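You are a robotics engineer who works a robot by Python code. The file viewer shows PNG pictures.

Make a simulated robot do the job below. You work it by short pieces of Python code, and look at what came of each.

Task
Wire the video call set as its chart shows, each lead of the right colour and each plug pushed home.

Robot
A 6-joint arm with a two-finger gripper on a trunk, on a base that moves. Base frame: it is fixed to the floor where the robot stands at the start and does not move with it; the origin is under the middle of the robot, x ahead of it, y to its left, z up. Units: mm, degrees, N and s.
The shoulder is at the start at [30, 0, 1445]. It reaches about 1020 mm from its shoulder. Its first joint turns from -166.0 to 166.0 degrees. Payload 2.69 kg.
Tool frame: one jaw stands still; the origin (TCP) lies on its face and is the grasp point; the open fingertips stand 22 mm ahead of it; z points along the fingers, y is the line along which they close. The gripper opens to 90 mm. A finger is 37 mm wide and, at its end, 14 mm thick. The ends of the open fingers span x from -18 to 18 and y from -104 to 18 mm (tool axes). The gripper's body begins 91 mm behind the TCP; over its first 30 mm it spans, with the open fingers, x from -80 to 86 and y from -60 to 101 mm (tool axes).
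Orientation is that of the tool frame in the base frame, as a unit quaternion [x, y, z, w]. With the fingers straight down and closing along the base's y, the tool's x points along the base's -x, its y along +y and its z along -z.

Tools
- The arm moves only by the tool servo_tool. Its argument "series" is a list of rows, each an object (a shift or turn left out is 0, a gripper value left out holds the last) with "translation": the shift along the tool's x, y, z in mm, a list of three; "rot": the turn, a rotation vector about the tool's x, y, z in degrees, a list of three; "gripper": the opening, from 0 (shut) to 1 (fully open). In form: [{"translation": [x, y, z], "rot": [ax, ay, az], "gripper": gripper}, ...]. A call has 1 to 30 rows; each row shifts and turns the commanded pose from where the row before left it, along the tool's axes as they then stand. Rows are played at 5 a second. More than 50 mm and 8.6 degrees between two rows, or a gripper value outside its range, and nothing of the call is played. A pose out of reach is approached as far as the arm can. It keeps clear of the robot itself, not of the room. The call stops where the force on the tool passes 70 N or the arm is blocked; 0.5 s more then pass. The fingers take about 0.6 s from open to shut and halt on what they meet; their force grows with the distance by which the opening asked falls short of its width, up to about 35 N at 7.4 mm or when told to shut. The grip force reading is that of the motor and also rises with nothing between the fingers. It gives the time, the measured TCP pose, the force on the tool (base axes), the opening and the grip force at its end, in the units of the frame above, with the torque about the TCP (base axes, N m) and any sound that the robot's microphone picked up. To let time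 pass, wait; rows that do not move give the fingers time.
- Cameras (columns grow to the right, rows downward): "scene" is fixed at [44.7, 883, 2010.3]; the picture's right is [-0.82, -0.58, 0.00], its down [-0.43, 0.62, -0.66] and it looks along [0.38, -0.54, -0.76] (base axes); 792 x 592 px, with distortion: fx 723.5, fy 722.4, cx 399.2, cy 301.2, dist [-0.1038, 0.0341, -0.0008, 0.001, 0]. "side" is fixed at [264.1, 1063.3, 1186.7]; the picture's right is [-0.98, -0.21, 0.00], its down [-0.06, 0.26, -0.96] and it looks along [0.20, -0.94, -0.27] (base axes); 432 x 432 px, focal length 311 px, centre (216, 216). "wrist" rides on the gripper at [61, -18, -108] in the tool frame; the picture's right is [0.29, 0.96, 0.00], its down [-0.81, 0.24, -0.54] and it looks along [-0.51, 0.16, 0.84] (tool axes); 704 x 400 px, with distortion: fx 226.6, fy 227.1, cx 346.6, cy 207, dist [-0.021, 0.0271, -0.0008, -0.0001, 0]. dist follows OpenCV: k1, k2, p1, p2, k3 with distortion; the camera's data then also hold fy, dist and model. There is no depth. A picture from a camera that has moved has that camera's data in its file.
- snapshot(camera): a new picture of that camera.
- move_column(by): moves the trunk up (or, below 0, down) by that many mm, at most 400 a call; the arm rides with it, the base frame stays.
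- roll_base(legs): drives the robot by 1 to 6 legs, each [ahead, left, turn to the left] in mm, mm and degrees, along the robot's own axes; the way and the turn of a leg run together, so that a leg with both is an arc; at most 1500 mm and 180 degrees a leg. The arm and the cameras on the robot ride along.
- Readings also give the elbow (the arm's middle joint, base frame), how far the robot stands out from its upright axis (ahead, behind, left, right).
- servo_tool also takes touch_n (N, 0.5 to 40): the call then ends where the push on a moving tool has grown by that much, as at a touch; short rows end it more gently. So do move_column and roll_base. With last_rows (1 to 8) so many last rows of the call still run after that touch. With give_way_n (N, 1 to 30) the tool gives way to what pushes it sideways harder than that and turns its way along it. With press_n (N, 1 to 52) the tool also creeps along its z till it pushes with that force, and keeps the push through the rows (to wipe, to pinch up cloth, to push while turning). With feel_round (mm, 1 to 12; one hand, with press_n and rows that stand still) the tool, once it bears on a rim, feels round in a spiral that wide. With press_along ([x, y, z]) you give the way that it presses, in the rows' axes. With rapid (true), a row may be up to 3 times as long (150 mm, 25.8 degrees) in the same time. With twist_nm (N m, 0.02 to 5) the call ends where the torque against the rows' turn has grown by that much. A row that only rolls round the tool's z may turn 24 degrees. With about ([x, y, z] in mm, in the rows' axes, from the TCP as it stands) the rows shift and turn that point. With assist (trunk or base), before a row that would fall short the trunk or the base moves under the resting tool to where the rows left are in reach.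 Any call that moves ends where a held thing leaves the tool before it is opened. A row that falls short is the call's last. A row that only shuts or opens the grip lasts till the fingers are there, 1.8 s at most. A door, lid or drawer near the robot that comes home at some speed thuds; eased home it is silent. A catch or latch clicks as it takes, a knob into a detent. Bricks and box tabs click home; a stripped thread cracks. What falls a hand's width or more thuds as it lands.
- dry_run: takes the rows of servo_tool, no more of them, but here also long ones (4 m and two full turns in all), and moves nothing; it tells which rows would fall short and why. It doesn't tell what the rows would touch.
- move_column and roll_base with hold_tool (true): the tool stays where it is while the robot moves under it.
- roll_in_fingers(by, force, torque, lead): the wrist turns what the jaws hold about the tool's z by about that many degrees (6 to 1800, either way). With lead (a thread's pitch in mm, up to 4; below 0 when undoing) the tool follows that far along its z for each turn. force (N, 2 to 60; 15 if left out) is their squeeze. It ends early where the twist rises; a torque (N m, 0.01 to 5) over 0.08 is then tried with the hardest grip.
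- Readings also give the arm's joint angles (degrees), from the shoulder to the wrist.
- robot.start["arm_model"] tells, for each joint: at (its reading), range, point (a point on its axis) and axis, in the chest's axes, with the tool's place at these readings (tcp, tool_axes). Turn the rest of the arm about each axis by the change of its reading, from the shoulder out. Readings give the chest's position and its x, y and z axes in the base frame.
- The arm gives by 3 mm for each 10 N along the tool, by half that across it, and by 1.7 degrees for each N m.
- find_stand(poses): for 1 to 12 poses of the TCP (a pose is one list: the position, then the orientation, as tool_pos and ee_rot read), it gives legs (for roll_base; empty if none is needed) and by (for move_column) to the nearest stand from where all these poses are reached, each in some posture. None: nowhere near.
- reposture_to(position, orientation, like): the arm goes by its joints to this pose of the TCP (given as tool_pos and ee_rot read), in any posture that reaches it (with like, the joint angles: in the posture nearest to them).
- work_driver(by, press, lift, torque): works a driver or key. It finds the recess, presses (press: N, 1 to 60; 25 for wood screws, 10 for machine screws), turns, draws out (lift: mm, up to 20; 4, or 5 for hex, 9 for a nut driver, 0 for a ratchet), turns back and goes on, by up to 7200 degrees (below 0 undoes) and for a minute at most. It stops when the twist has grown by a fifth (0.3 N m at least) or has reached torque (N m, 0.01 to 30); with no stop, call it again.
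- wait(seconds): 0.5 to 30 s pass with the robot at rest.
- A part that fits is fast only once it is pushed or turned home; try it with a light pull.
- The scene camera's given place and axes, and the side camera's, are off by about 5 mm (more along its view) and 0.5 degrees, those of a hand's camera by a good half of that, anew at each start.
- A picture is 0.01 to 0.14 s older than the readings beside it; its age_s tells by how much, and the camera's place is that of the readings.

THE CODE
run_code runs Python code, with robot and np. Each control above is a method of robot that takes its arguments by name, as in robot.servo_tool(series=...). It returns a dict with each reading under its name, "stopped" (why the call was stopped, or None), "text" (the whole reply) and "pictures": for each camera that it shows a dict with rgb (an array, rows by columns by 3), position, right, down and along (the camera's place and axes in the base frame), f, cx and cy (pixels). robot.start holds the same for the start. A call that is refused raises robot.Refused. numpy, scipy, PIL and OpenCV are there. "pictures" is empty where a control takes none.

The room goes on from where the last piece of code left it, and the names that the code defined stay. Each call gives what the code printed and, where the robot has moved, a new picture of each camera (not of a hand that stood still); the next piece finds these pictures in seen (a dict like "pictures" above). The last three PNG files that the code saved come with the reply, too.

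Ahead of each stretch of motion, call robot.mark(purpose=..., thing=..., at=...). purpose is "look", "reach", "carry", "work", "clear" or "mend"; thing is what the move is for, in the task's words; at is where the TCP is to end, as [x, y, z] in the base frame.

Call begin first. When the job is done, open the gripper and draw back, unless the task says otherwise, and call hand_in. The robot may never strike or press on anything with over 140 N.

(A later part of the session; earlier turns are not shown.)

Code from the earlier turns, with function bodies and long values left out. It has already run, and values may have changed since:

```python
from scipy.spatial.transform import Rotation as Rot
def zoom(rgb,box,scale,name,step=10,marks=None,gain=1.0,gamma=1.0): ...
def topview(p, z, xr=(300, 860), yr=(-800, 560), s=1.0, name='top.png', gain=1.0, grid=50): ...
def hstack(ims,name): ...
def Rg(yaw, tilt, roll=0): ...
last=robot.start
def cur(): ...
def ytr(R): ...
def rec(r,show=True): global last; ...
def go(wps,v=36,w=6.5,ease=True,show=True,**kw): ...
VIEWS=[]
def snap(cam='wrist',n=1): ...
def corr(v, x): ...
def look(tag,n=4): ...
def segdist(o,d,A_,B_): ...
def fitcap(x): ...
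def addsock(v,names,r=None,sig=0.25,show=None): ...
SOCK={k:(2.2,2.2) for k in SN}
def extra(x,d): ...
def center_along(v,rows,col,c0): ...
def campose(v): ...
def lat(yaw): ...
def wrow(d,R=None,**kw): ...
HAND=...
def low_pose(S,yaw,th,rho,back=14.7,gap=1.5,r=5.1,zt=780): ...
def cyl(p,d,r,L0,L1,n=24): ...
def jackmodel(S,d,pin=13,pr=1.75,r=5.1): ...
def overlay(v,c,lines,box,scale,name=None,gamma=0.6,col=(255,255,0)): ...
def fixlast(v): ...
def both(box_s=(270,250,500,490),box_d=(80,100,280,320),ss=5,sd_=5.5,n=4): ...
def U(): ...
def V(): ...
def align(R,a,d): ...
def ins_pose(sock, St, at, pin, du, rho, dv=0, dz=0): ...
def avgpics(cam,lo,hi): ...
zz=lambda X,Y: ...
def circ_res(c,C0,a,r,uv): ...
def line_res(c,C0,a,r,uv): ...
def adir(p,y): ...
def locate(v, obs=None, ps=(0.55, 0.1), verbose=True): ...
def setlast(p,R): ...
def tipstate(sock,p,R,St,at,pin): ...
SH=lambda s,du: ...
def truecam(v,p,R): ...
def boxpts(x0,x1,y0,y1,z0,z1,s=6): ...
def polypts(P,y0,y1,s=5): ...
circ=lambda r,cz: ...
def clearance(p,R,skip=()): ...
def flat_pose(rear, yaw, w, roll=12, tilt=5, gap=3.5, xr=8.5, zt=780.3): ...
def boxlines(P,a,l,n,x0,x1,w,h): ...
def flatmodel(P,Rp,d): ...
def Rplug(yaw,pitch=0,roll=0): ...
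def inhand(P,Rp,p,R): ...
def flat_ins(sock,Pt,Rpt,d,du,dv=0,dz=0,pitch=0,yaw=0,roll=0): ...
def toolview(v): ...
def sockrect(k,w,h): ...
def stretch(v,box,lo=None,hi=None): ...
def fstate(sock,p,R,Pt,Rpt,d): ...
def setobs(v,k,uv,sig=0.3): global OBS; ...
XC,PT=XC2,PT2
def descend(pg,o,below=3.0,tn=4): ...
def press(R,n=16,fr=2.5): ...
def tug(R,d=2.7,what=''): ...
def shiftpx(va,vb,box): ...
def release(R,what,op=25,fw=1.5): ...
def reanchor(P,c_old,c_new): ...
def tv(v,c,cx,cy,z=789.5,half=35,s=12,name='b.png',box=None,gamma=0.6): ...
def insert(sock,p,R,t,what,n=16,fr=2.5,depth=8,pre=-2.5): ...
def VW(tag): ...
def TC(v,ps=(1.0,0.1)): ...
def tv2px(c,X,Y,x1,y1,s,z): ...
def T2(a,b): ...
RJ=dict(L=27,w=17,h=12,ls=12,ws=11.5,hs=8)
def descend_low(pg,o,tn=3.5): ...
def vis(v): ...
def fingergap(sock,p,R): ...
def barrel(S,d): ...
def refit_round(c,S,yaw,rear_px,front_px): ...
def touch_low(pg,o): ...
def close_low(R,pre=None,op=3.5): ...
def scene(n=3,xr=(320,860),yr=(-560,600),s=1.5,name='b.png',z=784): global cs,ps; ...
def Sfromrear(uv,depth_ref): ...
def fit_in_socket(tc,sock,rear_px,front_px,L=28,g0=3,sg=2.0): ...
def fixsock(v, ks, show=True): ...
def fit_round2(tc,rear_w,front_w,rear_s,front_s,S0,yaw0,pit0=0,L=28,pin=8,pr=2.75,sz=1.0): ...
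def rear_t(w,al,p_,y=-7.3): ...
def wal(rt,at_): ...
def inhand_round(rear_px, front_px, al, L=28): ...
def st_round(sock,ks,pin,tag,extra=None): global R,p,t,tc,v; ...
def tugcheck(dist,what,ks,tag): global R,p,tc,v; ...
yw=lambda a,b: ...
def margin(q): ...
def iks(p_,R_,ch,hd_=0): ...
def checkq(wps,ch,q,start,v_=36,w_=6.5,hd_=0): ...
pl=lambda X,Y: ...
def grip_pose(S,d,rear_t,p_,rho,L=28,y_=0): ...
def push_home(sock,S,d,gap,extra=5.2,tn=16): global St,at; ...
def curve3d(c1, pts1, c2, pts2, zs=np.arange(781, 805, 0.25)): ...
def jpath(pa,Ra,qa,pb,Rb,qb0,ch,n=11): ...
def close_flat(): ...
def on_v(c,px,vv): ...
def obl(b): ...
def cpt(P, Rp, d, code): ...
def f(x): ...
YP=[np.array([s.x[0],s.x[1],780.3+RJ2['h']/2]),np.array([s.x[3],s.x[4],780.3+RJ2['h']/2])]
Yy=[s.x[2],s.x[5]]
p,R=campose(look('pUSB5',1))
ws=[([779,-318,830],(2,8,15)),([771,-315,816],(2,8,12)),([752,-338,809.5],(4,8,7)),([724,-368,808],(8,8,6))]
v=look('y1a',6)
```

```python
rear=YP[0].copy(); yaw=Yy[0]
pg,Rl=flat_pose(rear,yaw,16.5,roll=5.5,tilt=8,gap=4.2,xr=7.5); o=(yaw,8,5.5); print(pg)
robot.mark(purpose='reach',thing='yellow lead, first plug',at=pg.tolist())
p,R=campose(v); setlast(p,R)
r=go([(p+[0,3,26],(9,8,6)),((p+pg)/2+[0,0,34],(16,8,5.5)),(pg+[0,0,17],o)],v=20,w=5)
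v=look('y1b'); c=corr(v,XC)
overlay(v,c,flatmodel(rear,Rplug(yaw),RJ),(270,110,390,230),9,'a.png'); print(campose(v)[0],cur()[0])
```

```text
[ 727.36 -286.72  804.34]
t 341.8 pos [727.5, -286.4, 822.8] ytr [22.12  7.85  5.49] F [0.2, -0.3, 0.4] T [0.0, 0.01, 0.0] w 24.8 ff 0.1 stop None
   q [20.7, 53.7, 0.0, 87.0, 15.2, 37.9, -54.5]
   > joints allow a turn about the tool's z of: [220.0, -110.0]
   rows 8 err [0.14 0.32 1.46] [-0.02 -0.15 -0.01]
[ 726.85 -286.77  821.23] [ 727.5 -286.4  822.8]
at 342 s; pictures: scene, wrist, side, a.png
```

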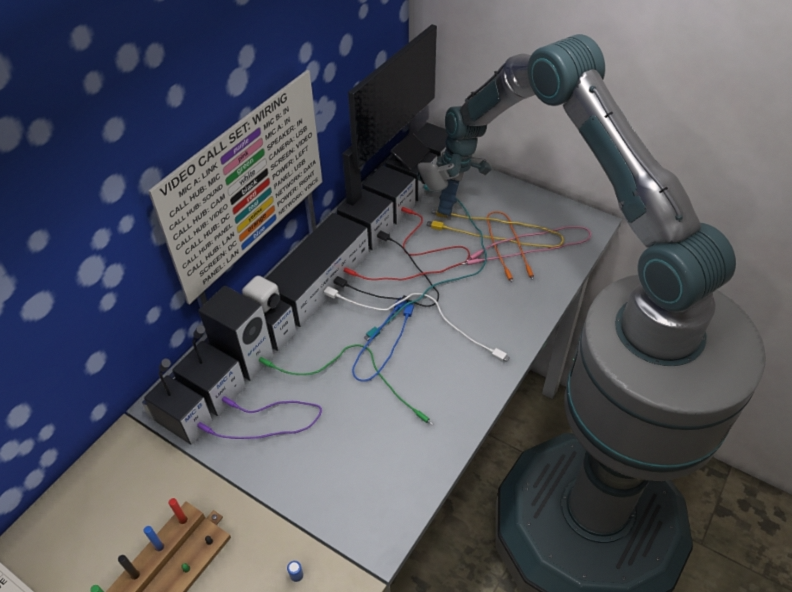

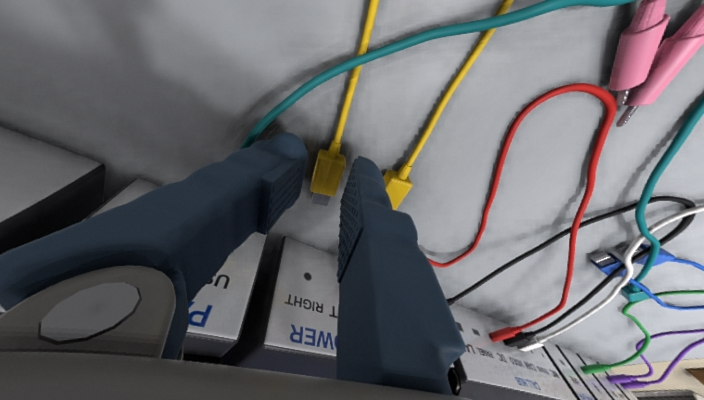

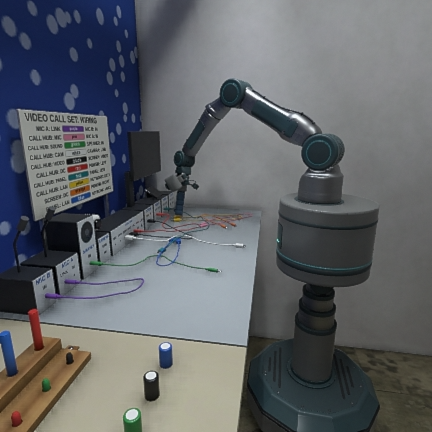

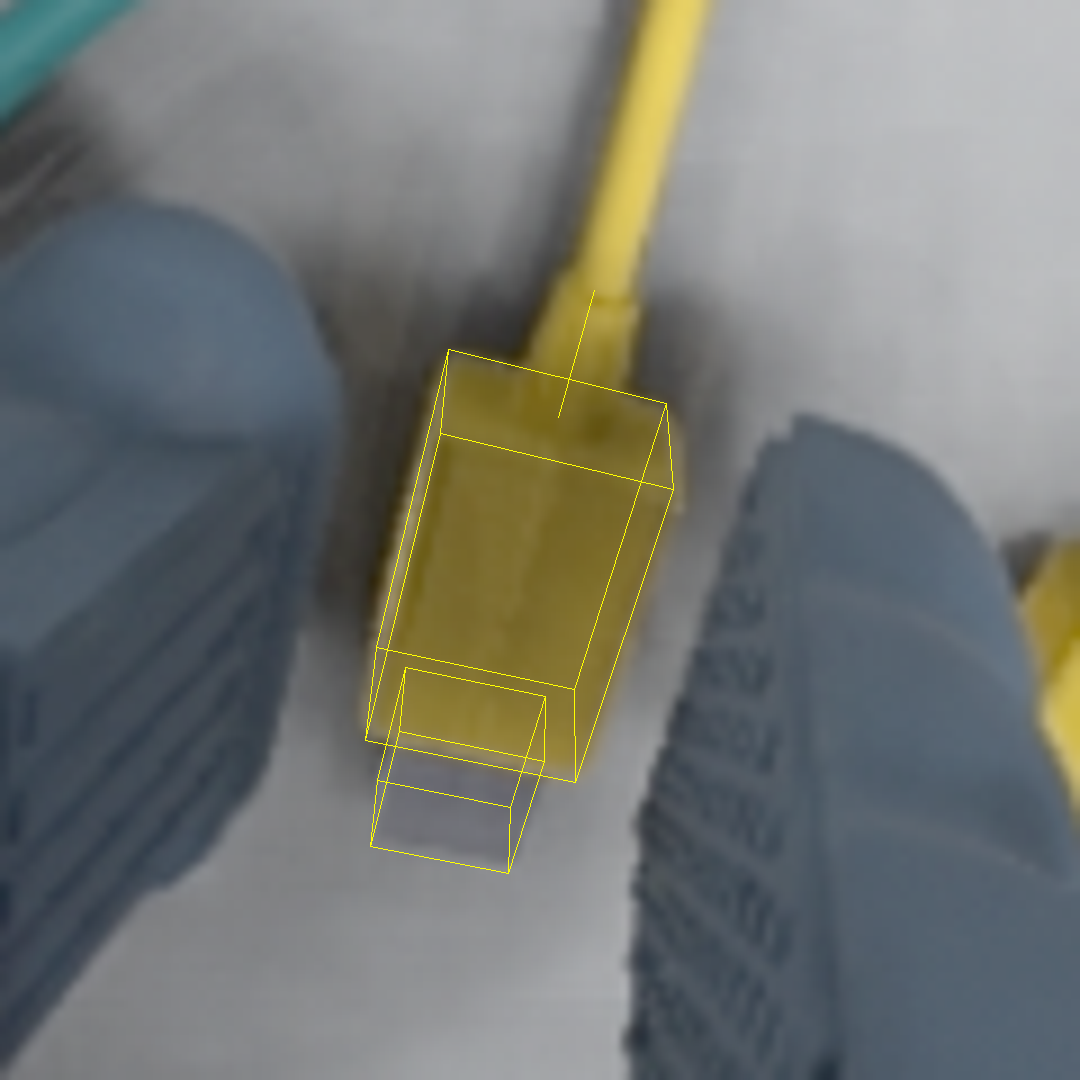

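```python
rear=rear+0.5*lat(yaw)
pg,Rl=flat_pose(rear,yaw,16.5,roll=5.5,tilt=8,gap=3.4,xr=7.5)
setlast(*campose(v))
r=descend(pg,o,below=3.5)
R=cur()[1]
if r['stopped'] and r['tool_pos'][2]<806.5:
    r=rec(robot.servo_tool(series=[wrow([0,0,-0.6],R,gripper=19/90),{},{'gripper':0}]))
v=look('y1c'); c=toolview(v)
p,R=campose(v)
Pt,Rpt=inhand(rear,Rplug(yaw),p,R); print(p,Pt,Rot.from_matrix(Rpt).as_euler('ZYX',degrees=True))
overlay(v,c,flatmodel(Pt,Rpt,RJ),(270,110,390,230),9,'a.png',gamma=0.5)
```

```text
t 344.3 pos [729.0, -286.6, 804.8] ytr [22.17  8.25  5.65] F [-0.1, -0.7, 1.6] T [-0.01, 0.02, 0.02] w 24.8 ff 0.1 stop stopped in row 9: the force on the tool changed by as much as was asked; the commanded pose now lies on the row's line, as far along as the tool got
   q [20.9, 55.8, 0.0, 86.2, 16.4, 36.7, -55.9]
   > joints allow a turn about the tool's z of: [220.0, -110.0]
   > stopped in row 9: the force on the tool changed by as much as was asked; the commanded pose now lies on the row's line, as far along as the tool got
t 345.5 pos [728.9, -286.2, 804.7] ytr [22.39  7.94  5.81] F [-0.4, -0.3, 4.2] T [0.0, 0.09, 0.02] w 16.0 ff 34.5 stop None
   q [20.8, 55.9, 0.0, 86.0, 16.2, 37.0, -55.6]
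   > mean force: [-0.72, -0.87, 2.66]
   > joints allow a turn about the tool's z of: [220.0, -110.0]
[ 729.42 -287.63  803.8 ] [ 8.08 -9.69 15.51] [-179.99   -8.03  174.33]
at 346 s; pictures: scene, wrist, side, a.png
```

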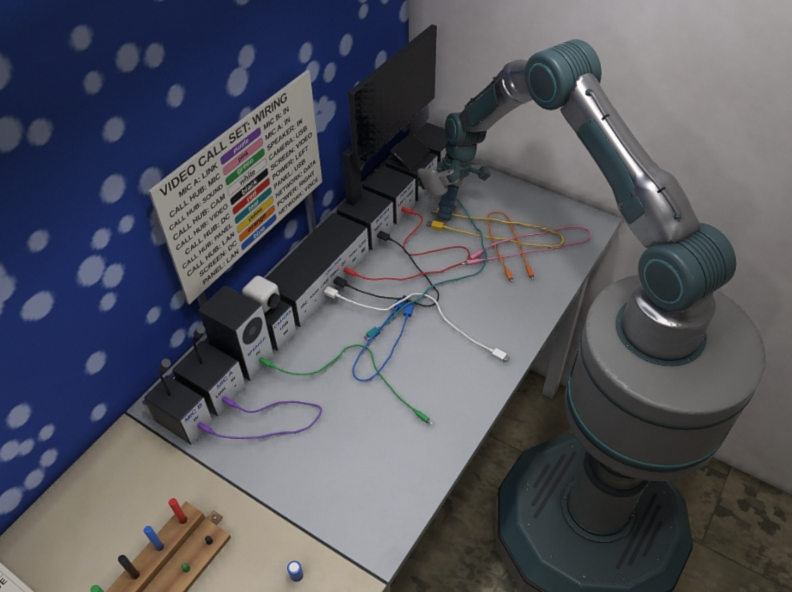

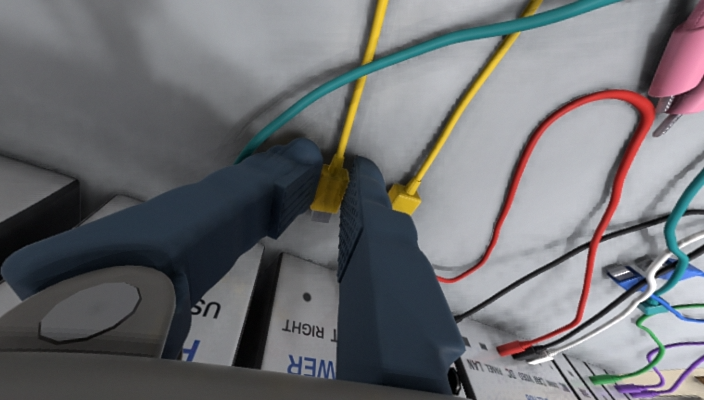

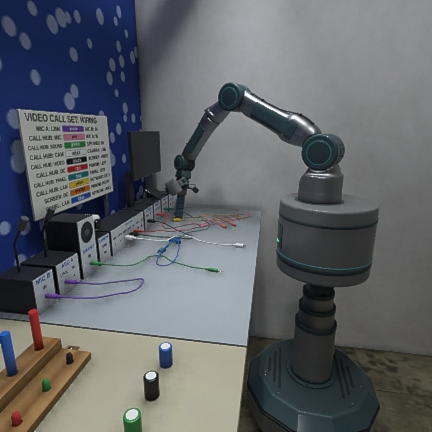

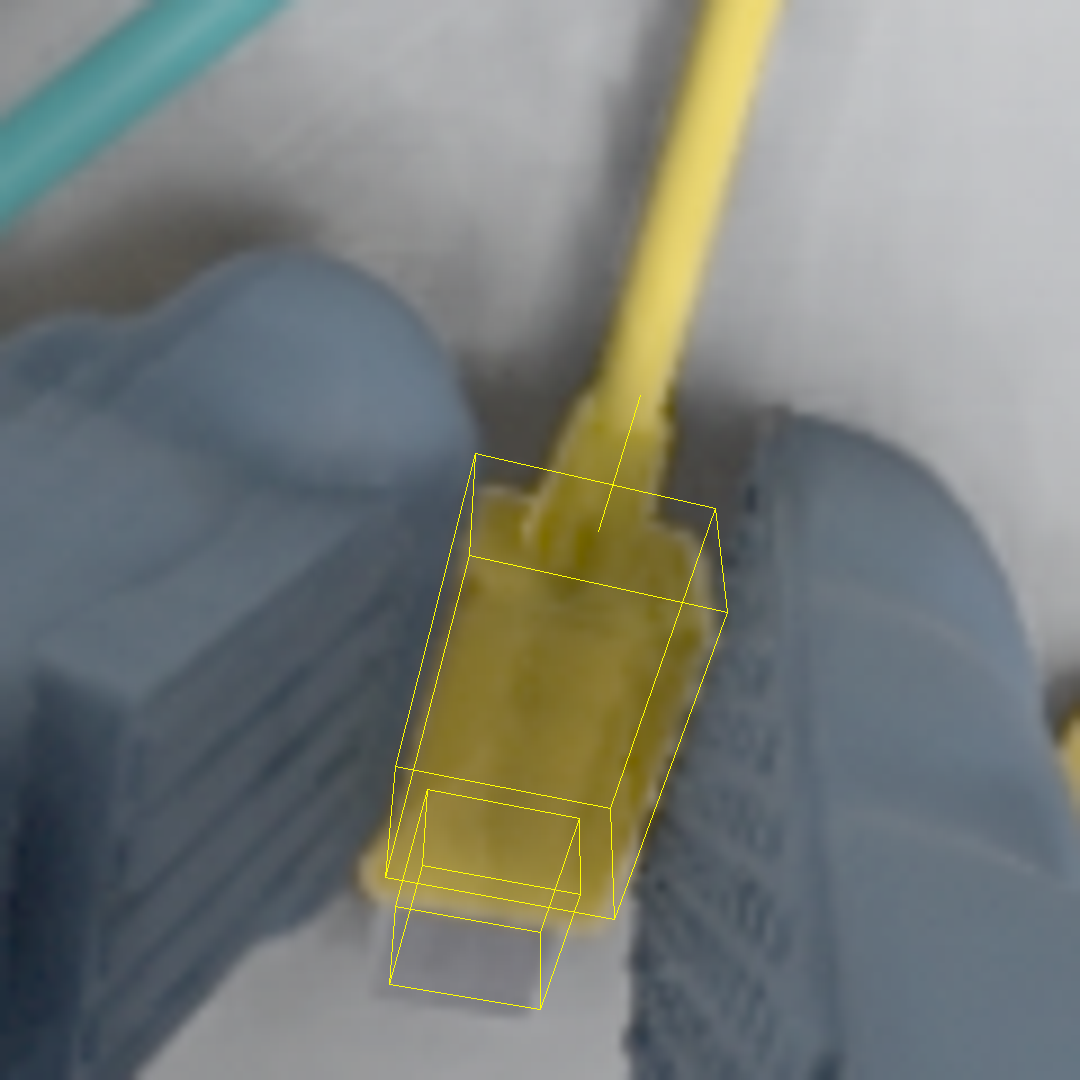

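```python
Pt=Pt+np.array([-1.4,-0.7,0])
setlast(p,R); ch=np.array(last['chest position'],float); q0=np.array(last['joint angles'],float)
pi_,oi=flat_ins('DATA',Pt,Rpt,RJ,-10,pitch=-1.5,roll=-0.7); print(pi_,oi)
w3=[(p+[-3,-2,25],(21,8,5.5)),([722,-335,852],(12,8.5,5)),([738,-405,846],(4,9,5)),(pi_-[14,-2,-1],oi),(pi_,oi)]
q=checkq(w3,ch,q0,(p,R),v_=24)
robot.mark(purpose='carry',thing='yellow lead, first plug to NETWORK: DATA',at=pi_.tolist())
r=go(w3,v=24)
v=look('DATA1'); print(vis(v))
a=overlay(v,toolview(v),flatmodel(Pt,Rpt,RJ),(280,140,380,250),9,gamma=0.5); a.save('a.png')
scene(3,xr=(380,860),yr=(-540,260),s=2)
```

```text
[ 777.35 -429.19  830.79] [2.6  9.53 4.96]
0 [ 728. -288.  814.   22.    8.    6.] [ 21.  55.   0.  86.  16.  38. -55.] 0.0 (np.float64(52.4), 'finger', 'boxes')
1 [ 725. -293.  834.   20.    8.    5.] [ 21.  53.   0.  87.  15.  38. -53.] 0.0 (np.float64(57.3), 'finger', 'boxes')
2 [ 723. -310.  846.   16.    8.    5.] [ 23.  52.   0.  87.  15.  39. -50.] 0.0 (np.float64(64.4), 'finger', 'boxes')
3 [ 722. -331.  852.   13.    8.    5.] [ 24.  51.   0.  87.  14.  39. -48.] 0.0 (np.float64(71.2), 'finger', 'boxes')
4 [ 723. -352.  852.   10.    9.    5.] [ 26.  52.   0.  85.  14.  40. -46.] 0.0 (np.float64(74.4), 'finger', 'boxes')
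5 [ 727. -373.  850.    7.    9.    5.] [ 27.  54.   0.  82.  14.  41. -45.] 0.0 (np.float64(74.2), 'finger', 'boxes')
6 [ 733. -393.  848.    5.    9.    5.] [ 29.  55.   0.  79.  14.  42. -43.] 0.0 (np.float64(56.8), 'wrist', 'wall')
7 [ 742. -412.  843.    4.    9.    5.] [ 30.  58.   0.  75.  13.  44. -42.] 0.0 (np.float64(39.3), 'wrist', 'wall')
8 [ 756. -424.  834.    3.    9.    5.] [ 30.  61.   0.  70.  13.  45. -41.] 0.0 (np.float64(26.8), 'wrist', 'wall')
9 [ 771. -429.  831.    3.   10.    5.] [ 30.  63.   0.  65.  13.  47. -40.] 0.0 (np.float64(21.8), 'wrist', 'wall')
10 [ 777. -429.  831.    3.   10.    5.] [ 30.  64.   0.  63.  12.  48. -40.] 0.0 (np.float64(21.0), 'wrist', 'wall')
t 348.1 pos [777.5, -428.2, 830.9] ytr [2.84 9.77 4.94] F [-0.6, 0.3, 0.5] T [0.03, 0.01, -0.03] w 16.0 ff 35.5 stop None
   q [29.7, 63.3, 0.0, 63.9, 12.6, 47.6, -40.4]
   > joints allow a turn about the tool's z of: [210.0, -130.0]
   rows 11 err [0.15 0.99 0.11] [ 0.25  0.24 -0.03]
{'hLAN': [683, 293], 'sVID': [629, 283], 'sDC': [599, 277], 'pL': [543, 267], 'pR': [510, 262], 'pUSB': [445, 251], 'pLAN': [406, 244], 'DATA': [314, 228], 'VOICE': [262, 219]}
at 348 s; pictures: scene, wrist, side, a.png, b.png
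```

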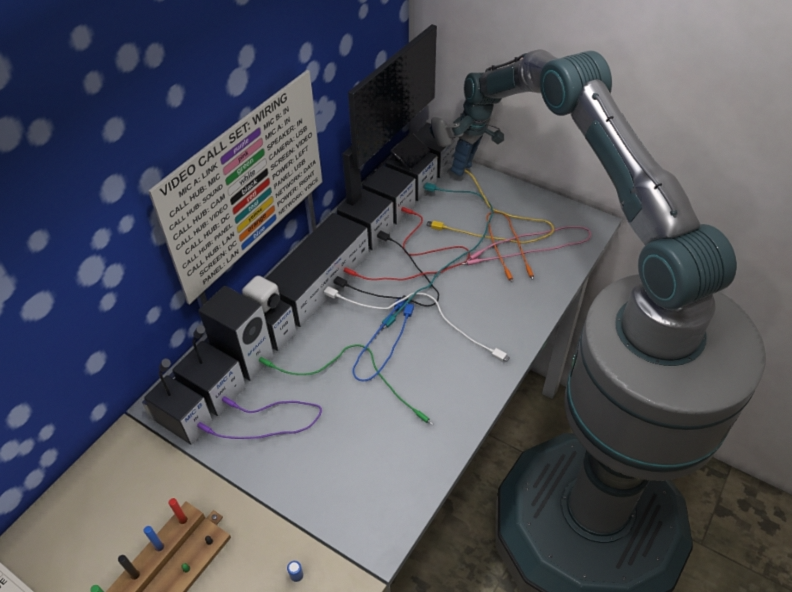

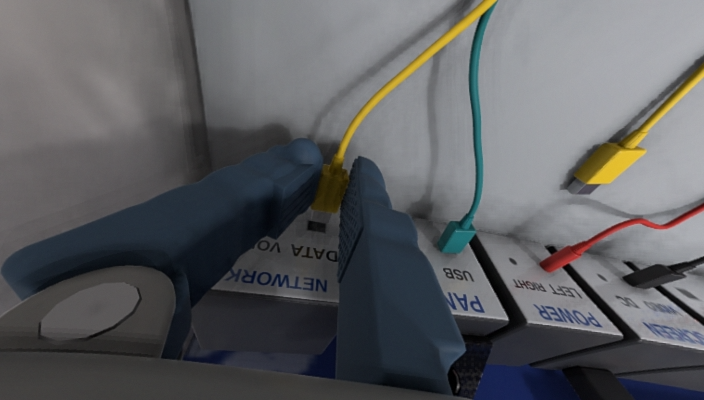

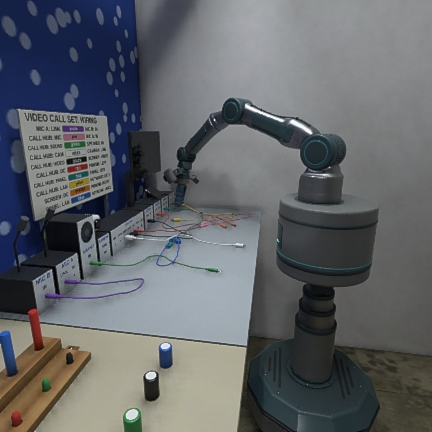

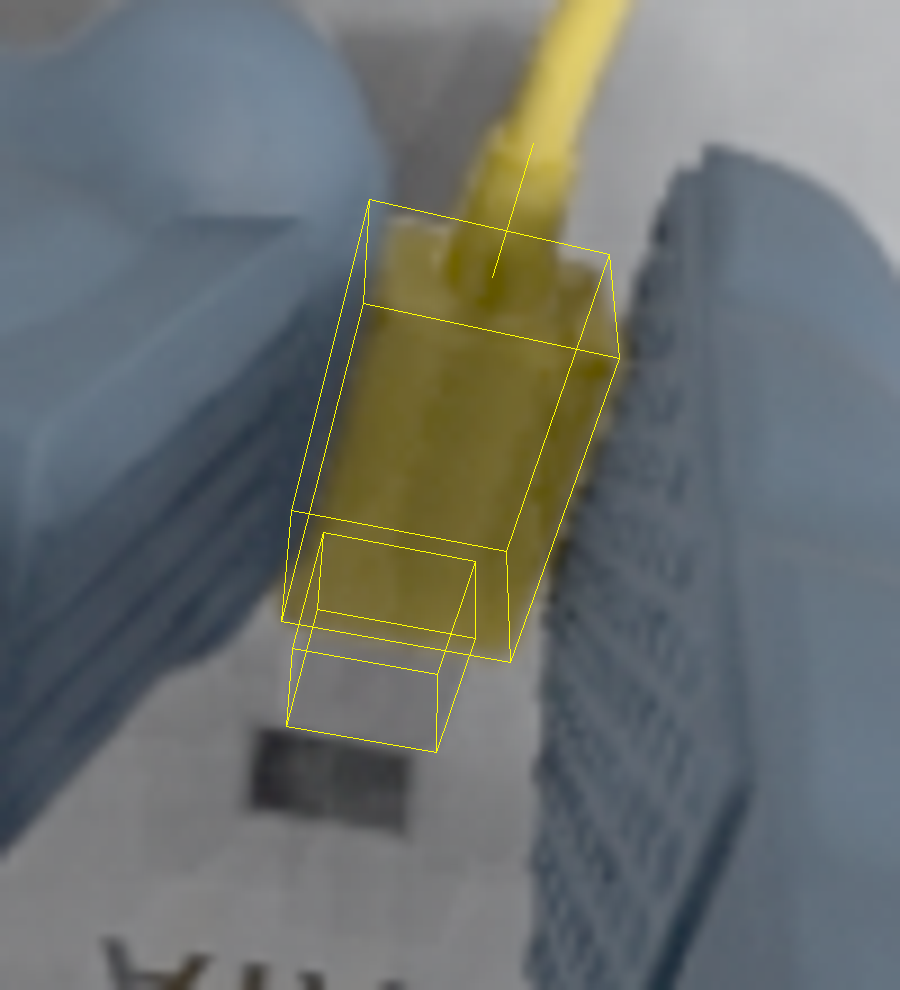

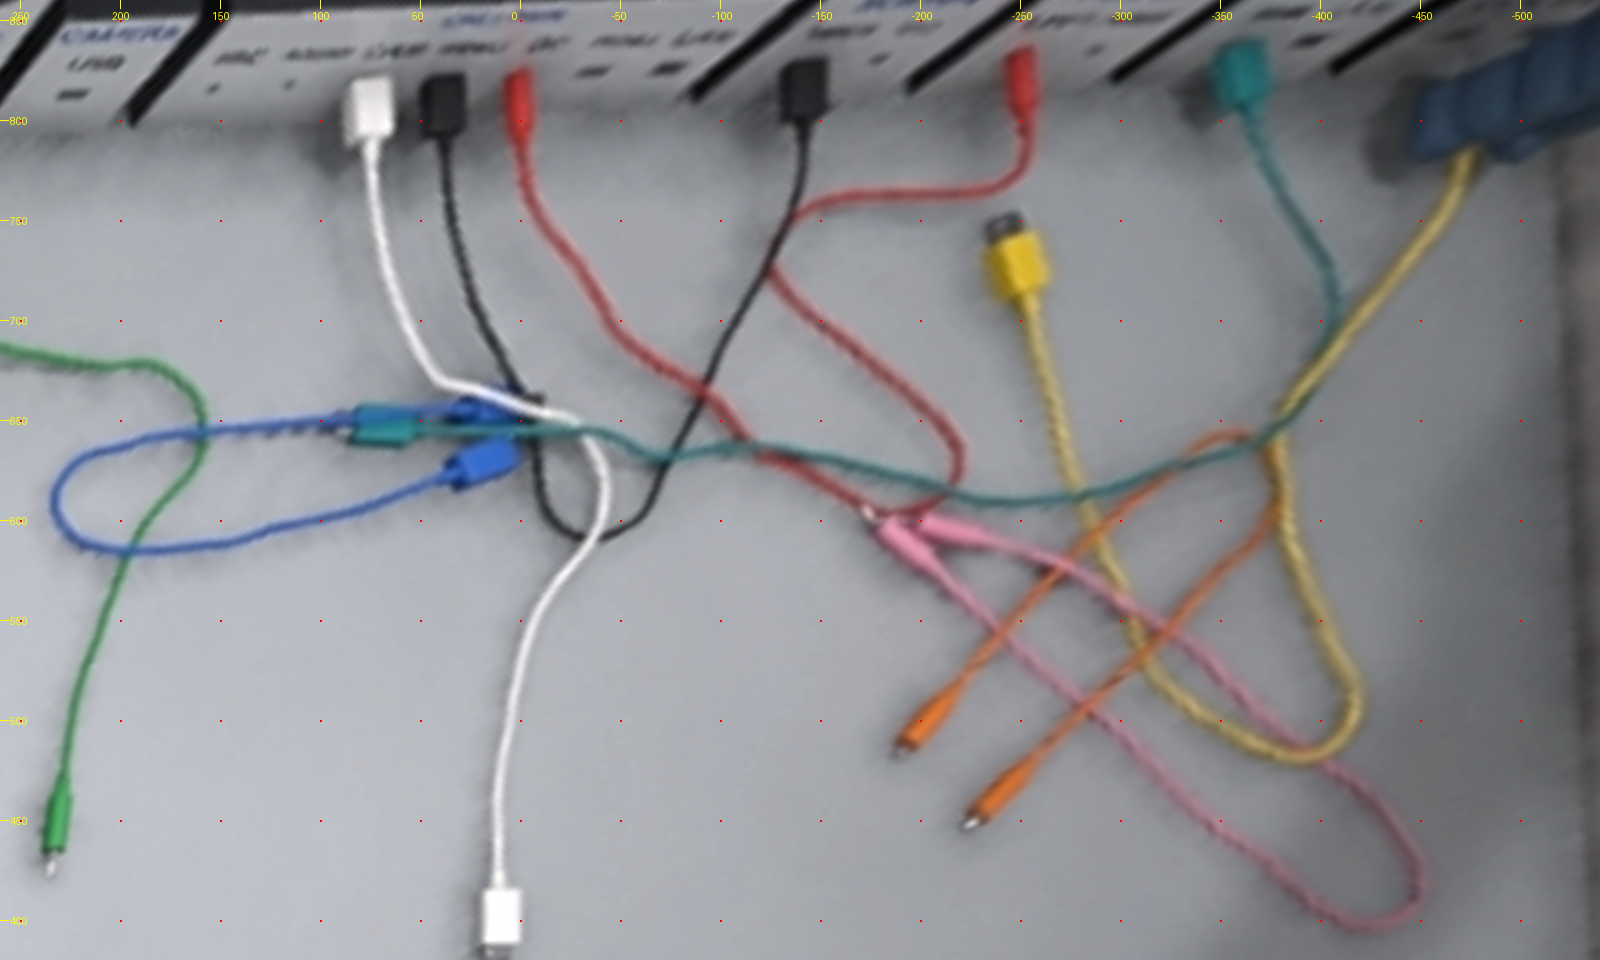

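```python
Pt=Pt+np.array([-0.4,0.1,0])
p,R,tc=fixsock(v,['DATA','pR','sDC'])
t,e=fstate('DATA',p,R,Pt,Rpt,RJ); print(t,e,p-cur()[0]); print(SOCK['DATA'])
vs_=stretch(v,(300,205,335,240))
hstack([overlay(v,tc,flatmodel(p+R@Pt,R@Rpt,RJ)+sockrect('DATA',12.5,9.5),(290,190,350,245),15,gamma=0.6),overlay(vs_,tc,[],(290,190,350,245),15,gamma=1)],'a.png')
```

```text
locate d [ 1.79 -0.34  0.42 -0.13 -0.05  0.02] res [-0.1  0.6  0.2 -0.5 -0.3 -0.5] p [ 777.06 -428.29  831.03] [2.87 9.83 4.83]
[('DATA', [0.0, -0.1]), ('pR', [-0.1, 0.1]), ('sDC', [0.1, 0.2])]
[-9.74  1.12  0.52] [ 0.25 -1.79 -0.84] [-0.44 -0.09  0.13]
(6.2, 4.3)
at 348 s; pictures: a.png
```

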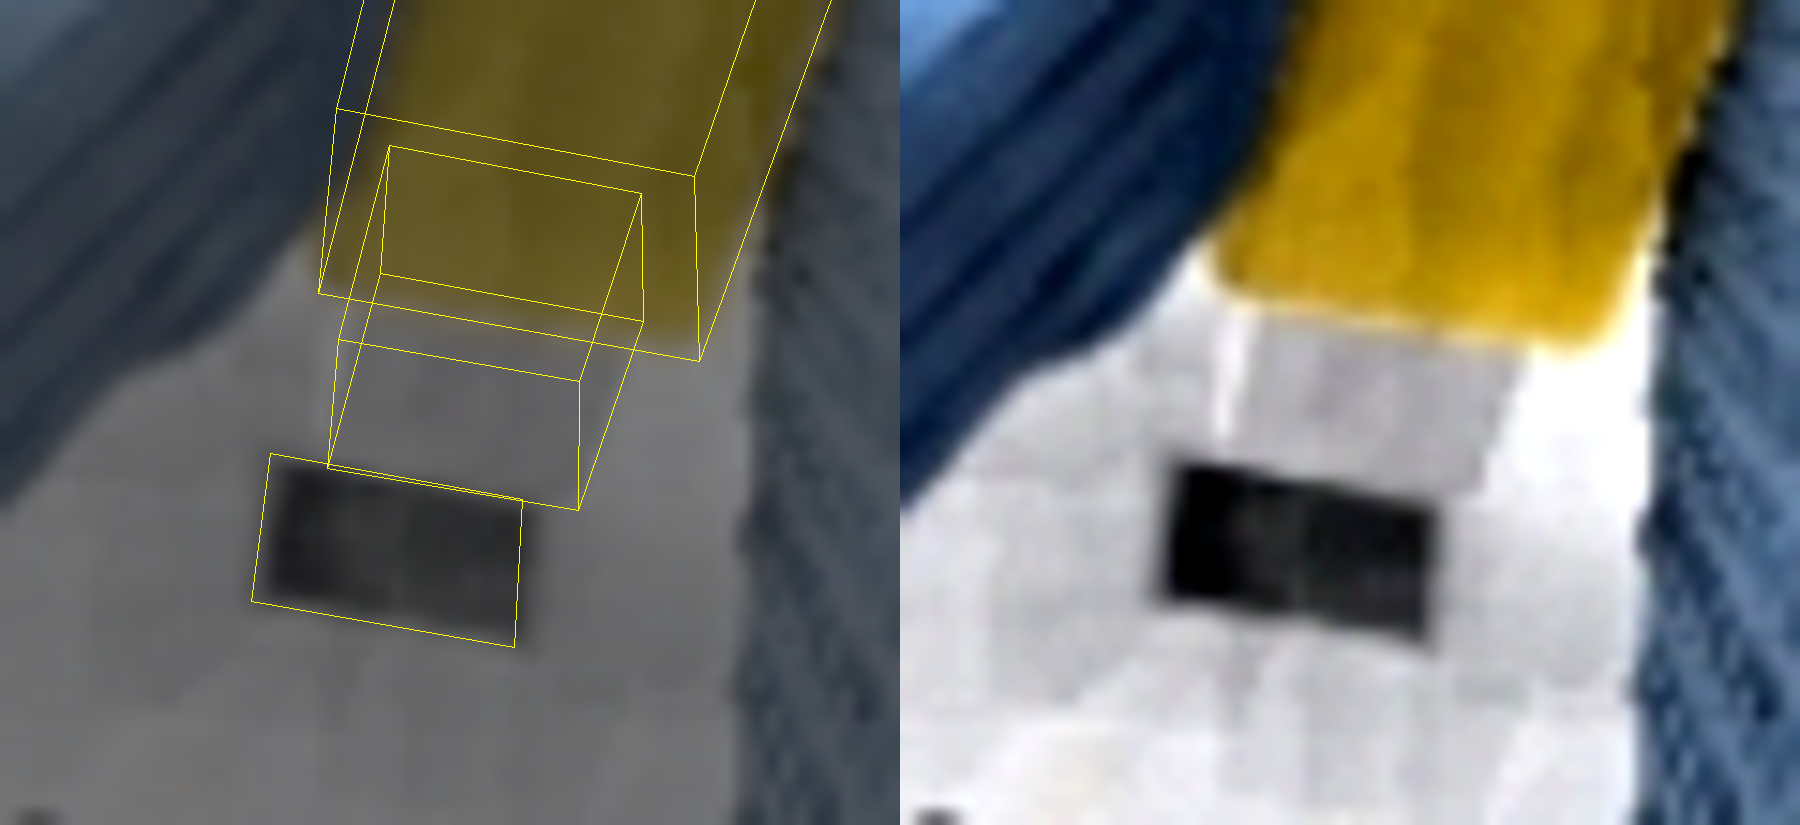

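```python
t[1]-=0.3
r=insert('DATA',p,R,t,'yellow plug into NETWORK: DATA',depth=11.5)
v=look('DATA2'); p,R,tc=fixsock(v,['pR','sDC']); t,e=fstate('DATA',p,R,Pt,Rpt,RJ); print(t,e)
overlay(v,tc,flatmodel(p+R@Pt,R@Rpt,RJ)+sockrect('DATA',12.5,9.5),(280,150,370,240),10,'a.png',gamma=0.5)
```

```text
t 349.0 pos [784.4, -429.5, 829.9] ytr [2.95 9.77 4.81] F [-0.2, 0.8, -0.7] T [0.02, 0.01, -0.03] w 16.0 ff 35.0 stop None
   q [29.5, 64.5, 0.0, 61.5, 12.4, 48.7, -39.8]
   > joints allow a turn about the tool's z of: [210.0, -130.0]
t 353.2 pos [799.2, -426.4, 832.2] ytr [1.76 6.98 6.21] F [-4.9, 1.8, 2.3] T [-0.02, -0.04, 0.08] w 16.0 ff 35.1 stop stopped in row 10: it sank and bears again, or is held from two sides; the commanded pose is now the measured one
   q [28.7, 68.5, 0.0, 52.4, 10.8, 56.4, -35.9]
   > mean force: [-7.29, 0.76, 1.67]
   > joints allow a turn about the tool's z of: [200.0, -130.0]
   > the tool went since the first touch: [10.9, 0.7, 1.7]
   > heard: snap
   > stopped in row 10: it sank and bears again, or is held from two sides; the commanded pose is now the measured one
locate d [ 0.42  0.37 -0.16 -0.01 -0.01 -0.07] res [ 0.6 -0.5 -0.8  0.9] p [ 799.01 -427.36  832.25] [1.58 7.06 6.19]
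[('pR', [-0.3, 0.2]), ('sDC', [0.0, -0.4])]
[11.27  0.89 -0.15] [-0.78  0.96  0.52]
at 353 s; pictures: scene, wrist, side, a.png
```

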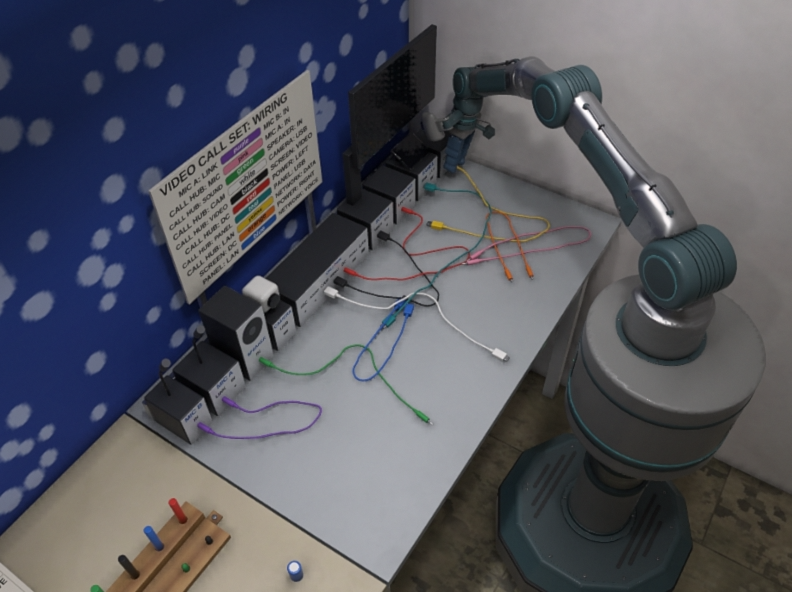

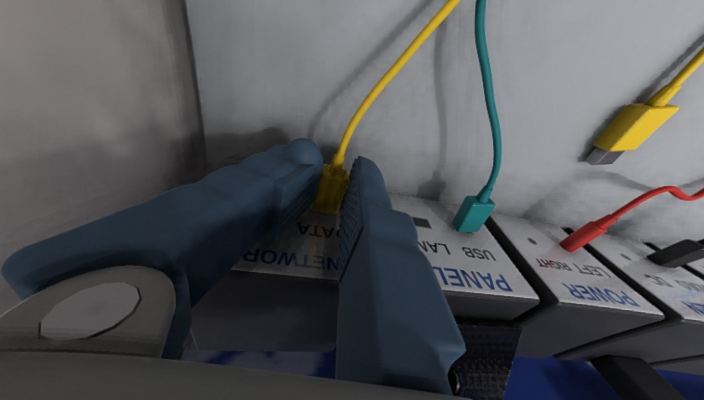

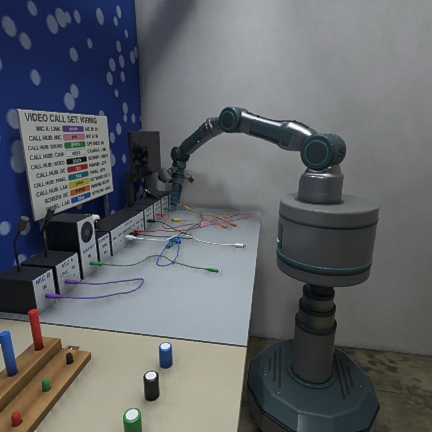

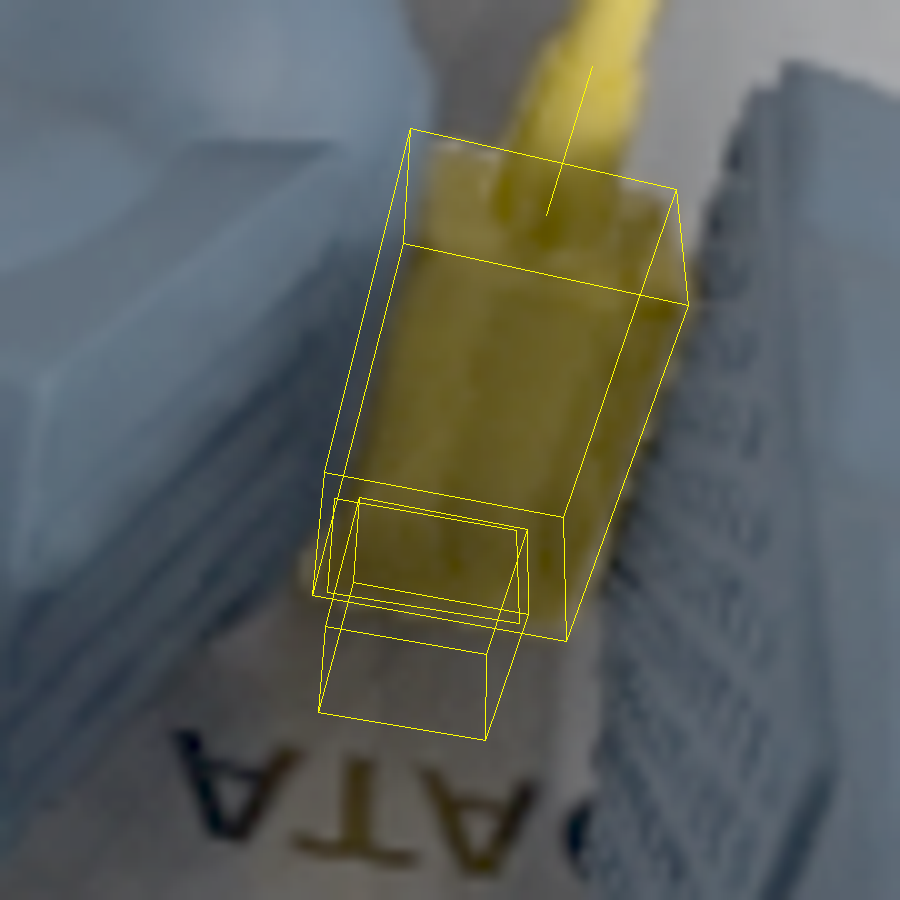

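```python
setlast(p,R); tugcheck(2.4,'yellow plug in NETWORK: DATA',['pR','sDC'],'DATA3')
rr,ps=snap('scene',10); ps['tag']='scene'; cs=corr(ps,XC)
zoom(ps['rgb'],(365,280,435,345),16,'a.png',gamma=0.8,step=5)
topview(cs,790,xr=(570,710),yr=(-70,130),s=7,name='b.png',grid=10)
```

```text
t 354.2 pos [799.0, -426.4, 832.0] ytr [1.78 7.45 6.09] F [5.8, -0.1, 0.8] T [0.01, -0.14, 0.05] w 16.0 ff 34.8 stop None
   q [28.8, 67.8, 0.0, 53.6, 11.1, 55.5, -36.3]
   > mean force: [4.84, -0.2, 0.8]
   > joints allow a turn about the tool's z of: [200.0, -130.0]
hand moved by -0.04 force [4.84, -0.2, 0.8]
at 354 s; pictures: scene, wrist, side, a.png, b.png
```

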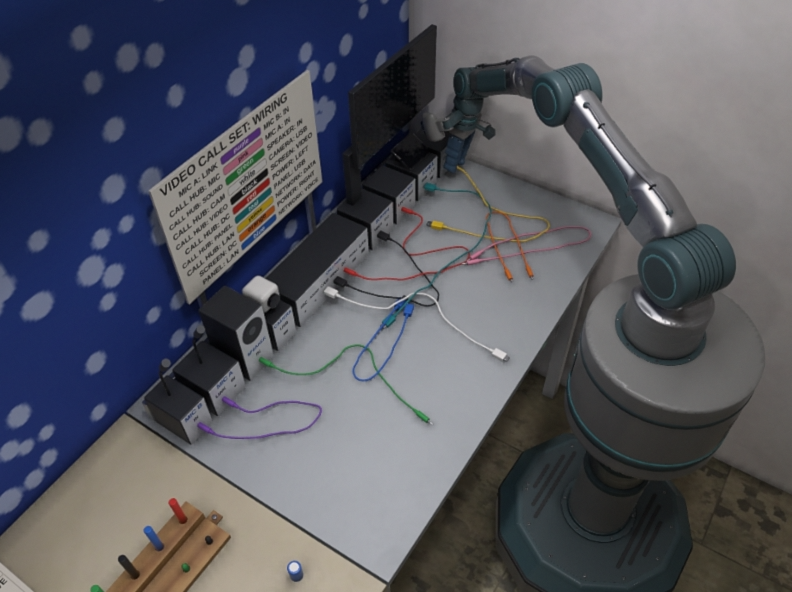

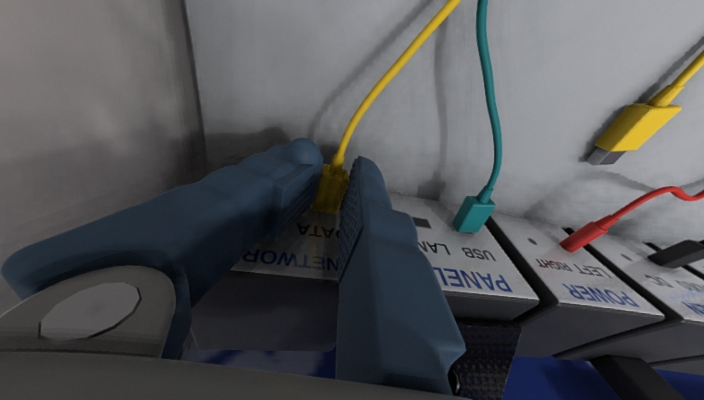

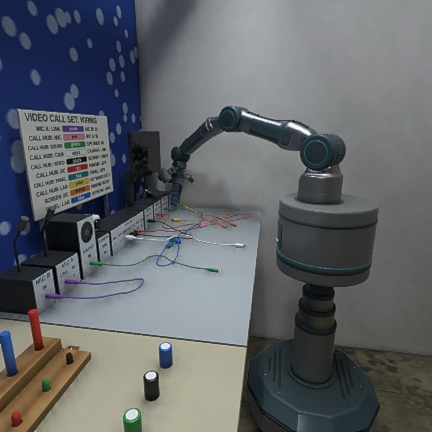

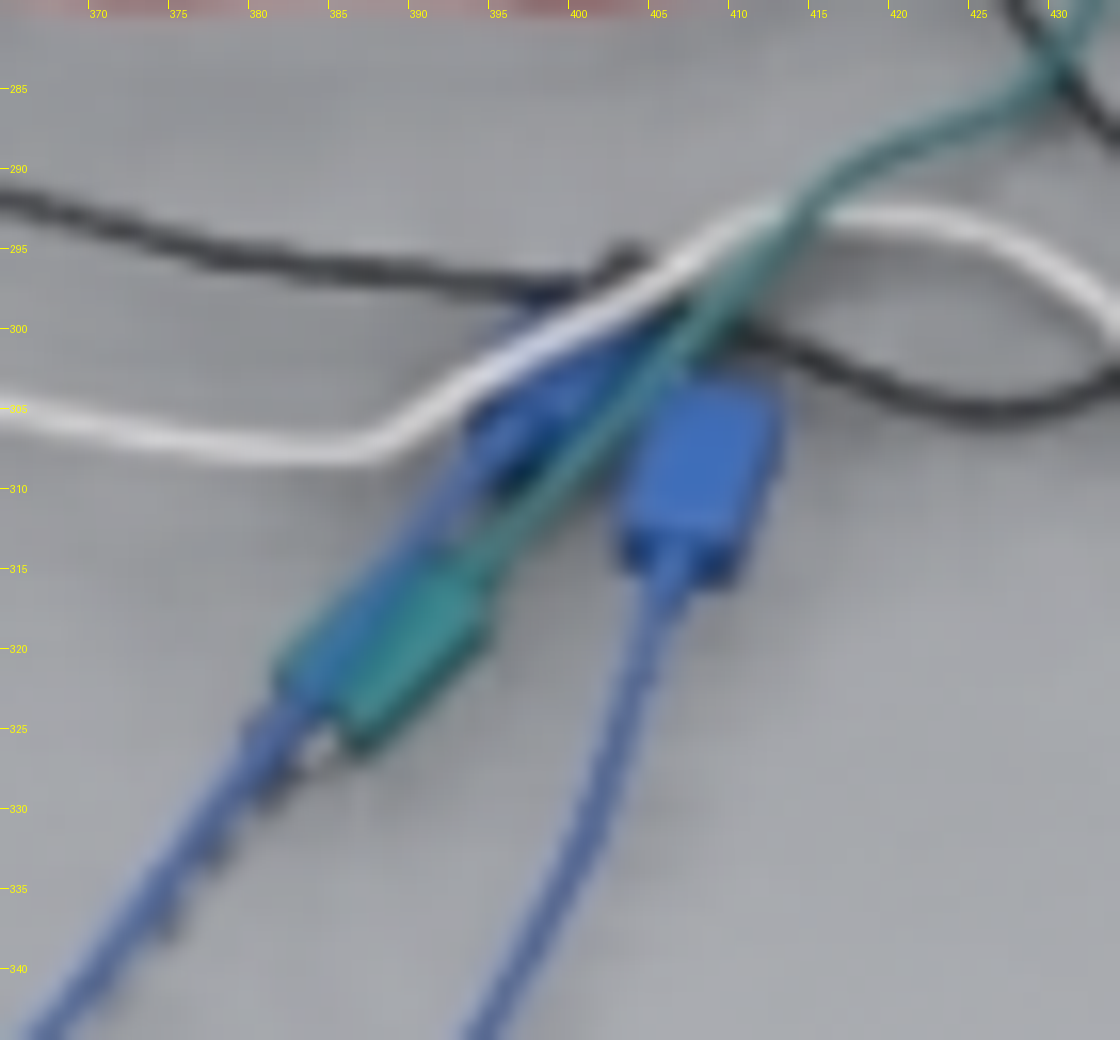

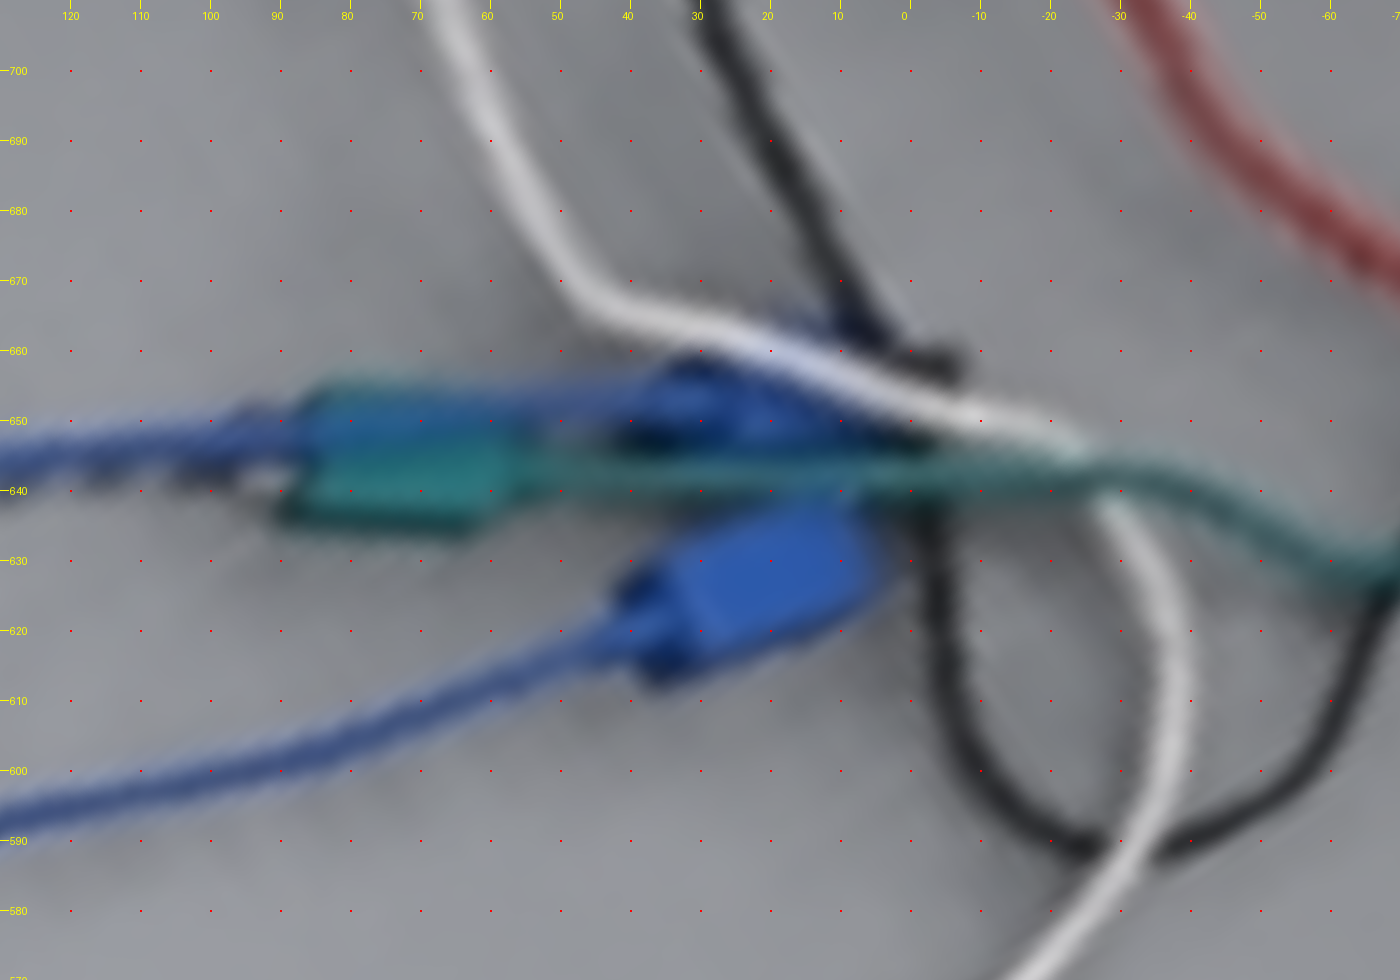

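```python
setlast(p,R)
r=release(R,'yellow plug in NETWORK: DATA',op=25,fw=1.3)
p,R=campose(look('DATA4',1)); setlast(p,R)
ch=np.array(last['chest position'],float); q0=np.array(last['joint angles'],float)
rear=np.array([621,35.5,786.4]); yaw=-68
pg,Rl=flat_pose(rear,yaw,16.5,roll=16,tilt=4,gap=5.2,xr=-3); o=(yaw,4,16); print(pg)
w=[(p+[-14,2,30],(1,8,6)),([735,-370,885],(-4,8,7)),([660,-150,890],(-40,6,12)),(pg+[2,-25,48],(-64,4,16)),(pg+[0,0,26],o)]
q=checkq(w,ch,q0,(p,R),v_=42)
robot.mark(purpose='reach',thing='blue lead, first plug',at=pg.tolist())
r=go(w,v=42)
v=look('b1a',6); c=corr(v,XC)
overlay(v,c,flatmodel(rear,Rplug(yaw),RJ),(250,90,430,250),7,'a.png'); print(campose(v)[0],cur()[0])
```

```text
t 355.1 pos [797.3, -426.5, 832.5] ytr [1.75 6.87 6.1 ] F [-0.7, 1.5, 1.0] T [0.02, -0.01, -0.01] w 25.2 ff 0.0 stop None
   q [28.6, 68.2, 0.0, 53.0, 10.5, 56.1, -35.7]
   > joints allow a turn about the tool's z of: [200.0, -130.0]
[625.84  42.39 802.54]
0 [ 791. -425.  851.    1.    8.    6.] [ 29.  65.   0.  58.  11.  54. -36.] 0.0 (np.float64(19.0), 'finger', 'boxes')
1 [ 767. -411.  874.   -0.    8.    6.] [ 29.  58.   0.  68.  12.  50. -35.] 0.0 (np.float64(34.7), 'wrist', 'wall')
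2 [ 743. -382.  884.   -3.    8.    7.] [ 28.  52.   0.  78.  13.  45. -33.] 0.0 (np.float64(61.1), 'grey', 'screen')
3 [ 723. -348.  886.   -7.    8.    7.] [ 26.  48.   0.  87.  15.  41. -29.] 0.0 (np.float64(73.7), 'grey', 'screen')
4 [ 708. -312.  888.  -12.    8.    8.] [ 23.  45.   0.  94.  16.  36. -23.] 0.0 (np.float64(81.3), 'grey', 'screen')
5 [ 695. -277.  889.  -18.    7.    9.] [ 21.  42.   0. 100.  18.  32. -16.] 0.0 (np.float64(86.3), 'grey', 'screen')
6 [ 684. -244.  889.  -24.    7.   10.] [ 18.  40.   0. 105.  19.  29.  -9.] 0.0 (np.float64(90.4), 'grey', 'screen')
7 [ 675. -210.  890.  -30.    7.   11.] [ 14.  38.   0. 109.  20.  25.  -1.] 0.0 (np.float64(94.7), 'grey', 'screen')
8 [ 666. -175.  890.  -36.    6.   11.] [ 11.  36.   0. 113.  21.  22.   7.] 0.0 (np.float64(100.1), 'grey', 'screen')
9 [ 657. -138.  890.  -42.    6.   12.] [  6.  35.   0. 116.  21.  18.  17.] 0.0 (np.float64(107.1), 'grey', 'screen')
10 [ 648. -100.  886.  -47.    5.   13.] [  2.  34.   0. 119.  22.  15.  26.] 0.0 (np.float64(117.5), 'grey', 'screen')
11 [640. -62. 878. -53.   5.  15.] [ -3.  34.   0. 121.  22.  11.  35.] 0.0 (np.float64(109.7), 'finger', 'table')
12 [634. -25. 867. -58.   4.  15.] [ -8.  35.   0. 122.  19.   7.  48.] 0.0 (np.float64(97.9), 'finger', 'table')
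13 [629.  11. 854. -63.   4.  16.] [-13.  37.   0. 122.  -1.   5.  78.] 0.0 (np.float64(83.5), 'finger', 'table')
14 [626.  34. 837. -67.   4.  16.] [-17.  39.   0. 121. -34.   4. 117.] 0.0 (np.float64(66.9), 'finger', 'table')
15 [626.  42. 829. -68.   4.  16.] [-18.  41.   0. 120. -48.   4. 134.] 0.0 (np.float64(58.4), 'finger', 'table')
t 359.8 pos [626.5, 41.1, 828.6] ytr [-68.05   3.95  15.97] F [0.9, -0.1, 0.1] T [0.0, 0.0, -0.02] w 25.2 ff 0.1 stop None
   q [-16.6, 40.4, 0.0, 120.9, -47.9, 3.1, 132.6]
   > joints allow a turn about the tool's z of: [50.0, -320.0]
   rows 16 err [ 0.66 -1.29  0.06] [-0.05 -0.05 -0.03]
[624.8   39.17 827.23] [626.5  41.1 828.6]
at 360 s; pictures: scene, wrist, side, a.png
```

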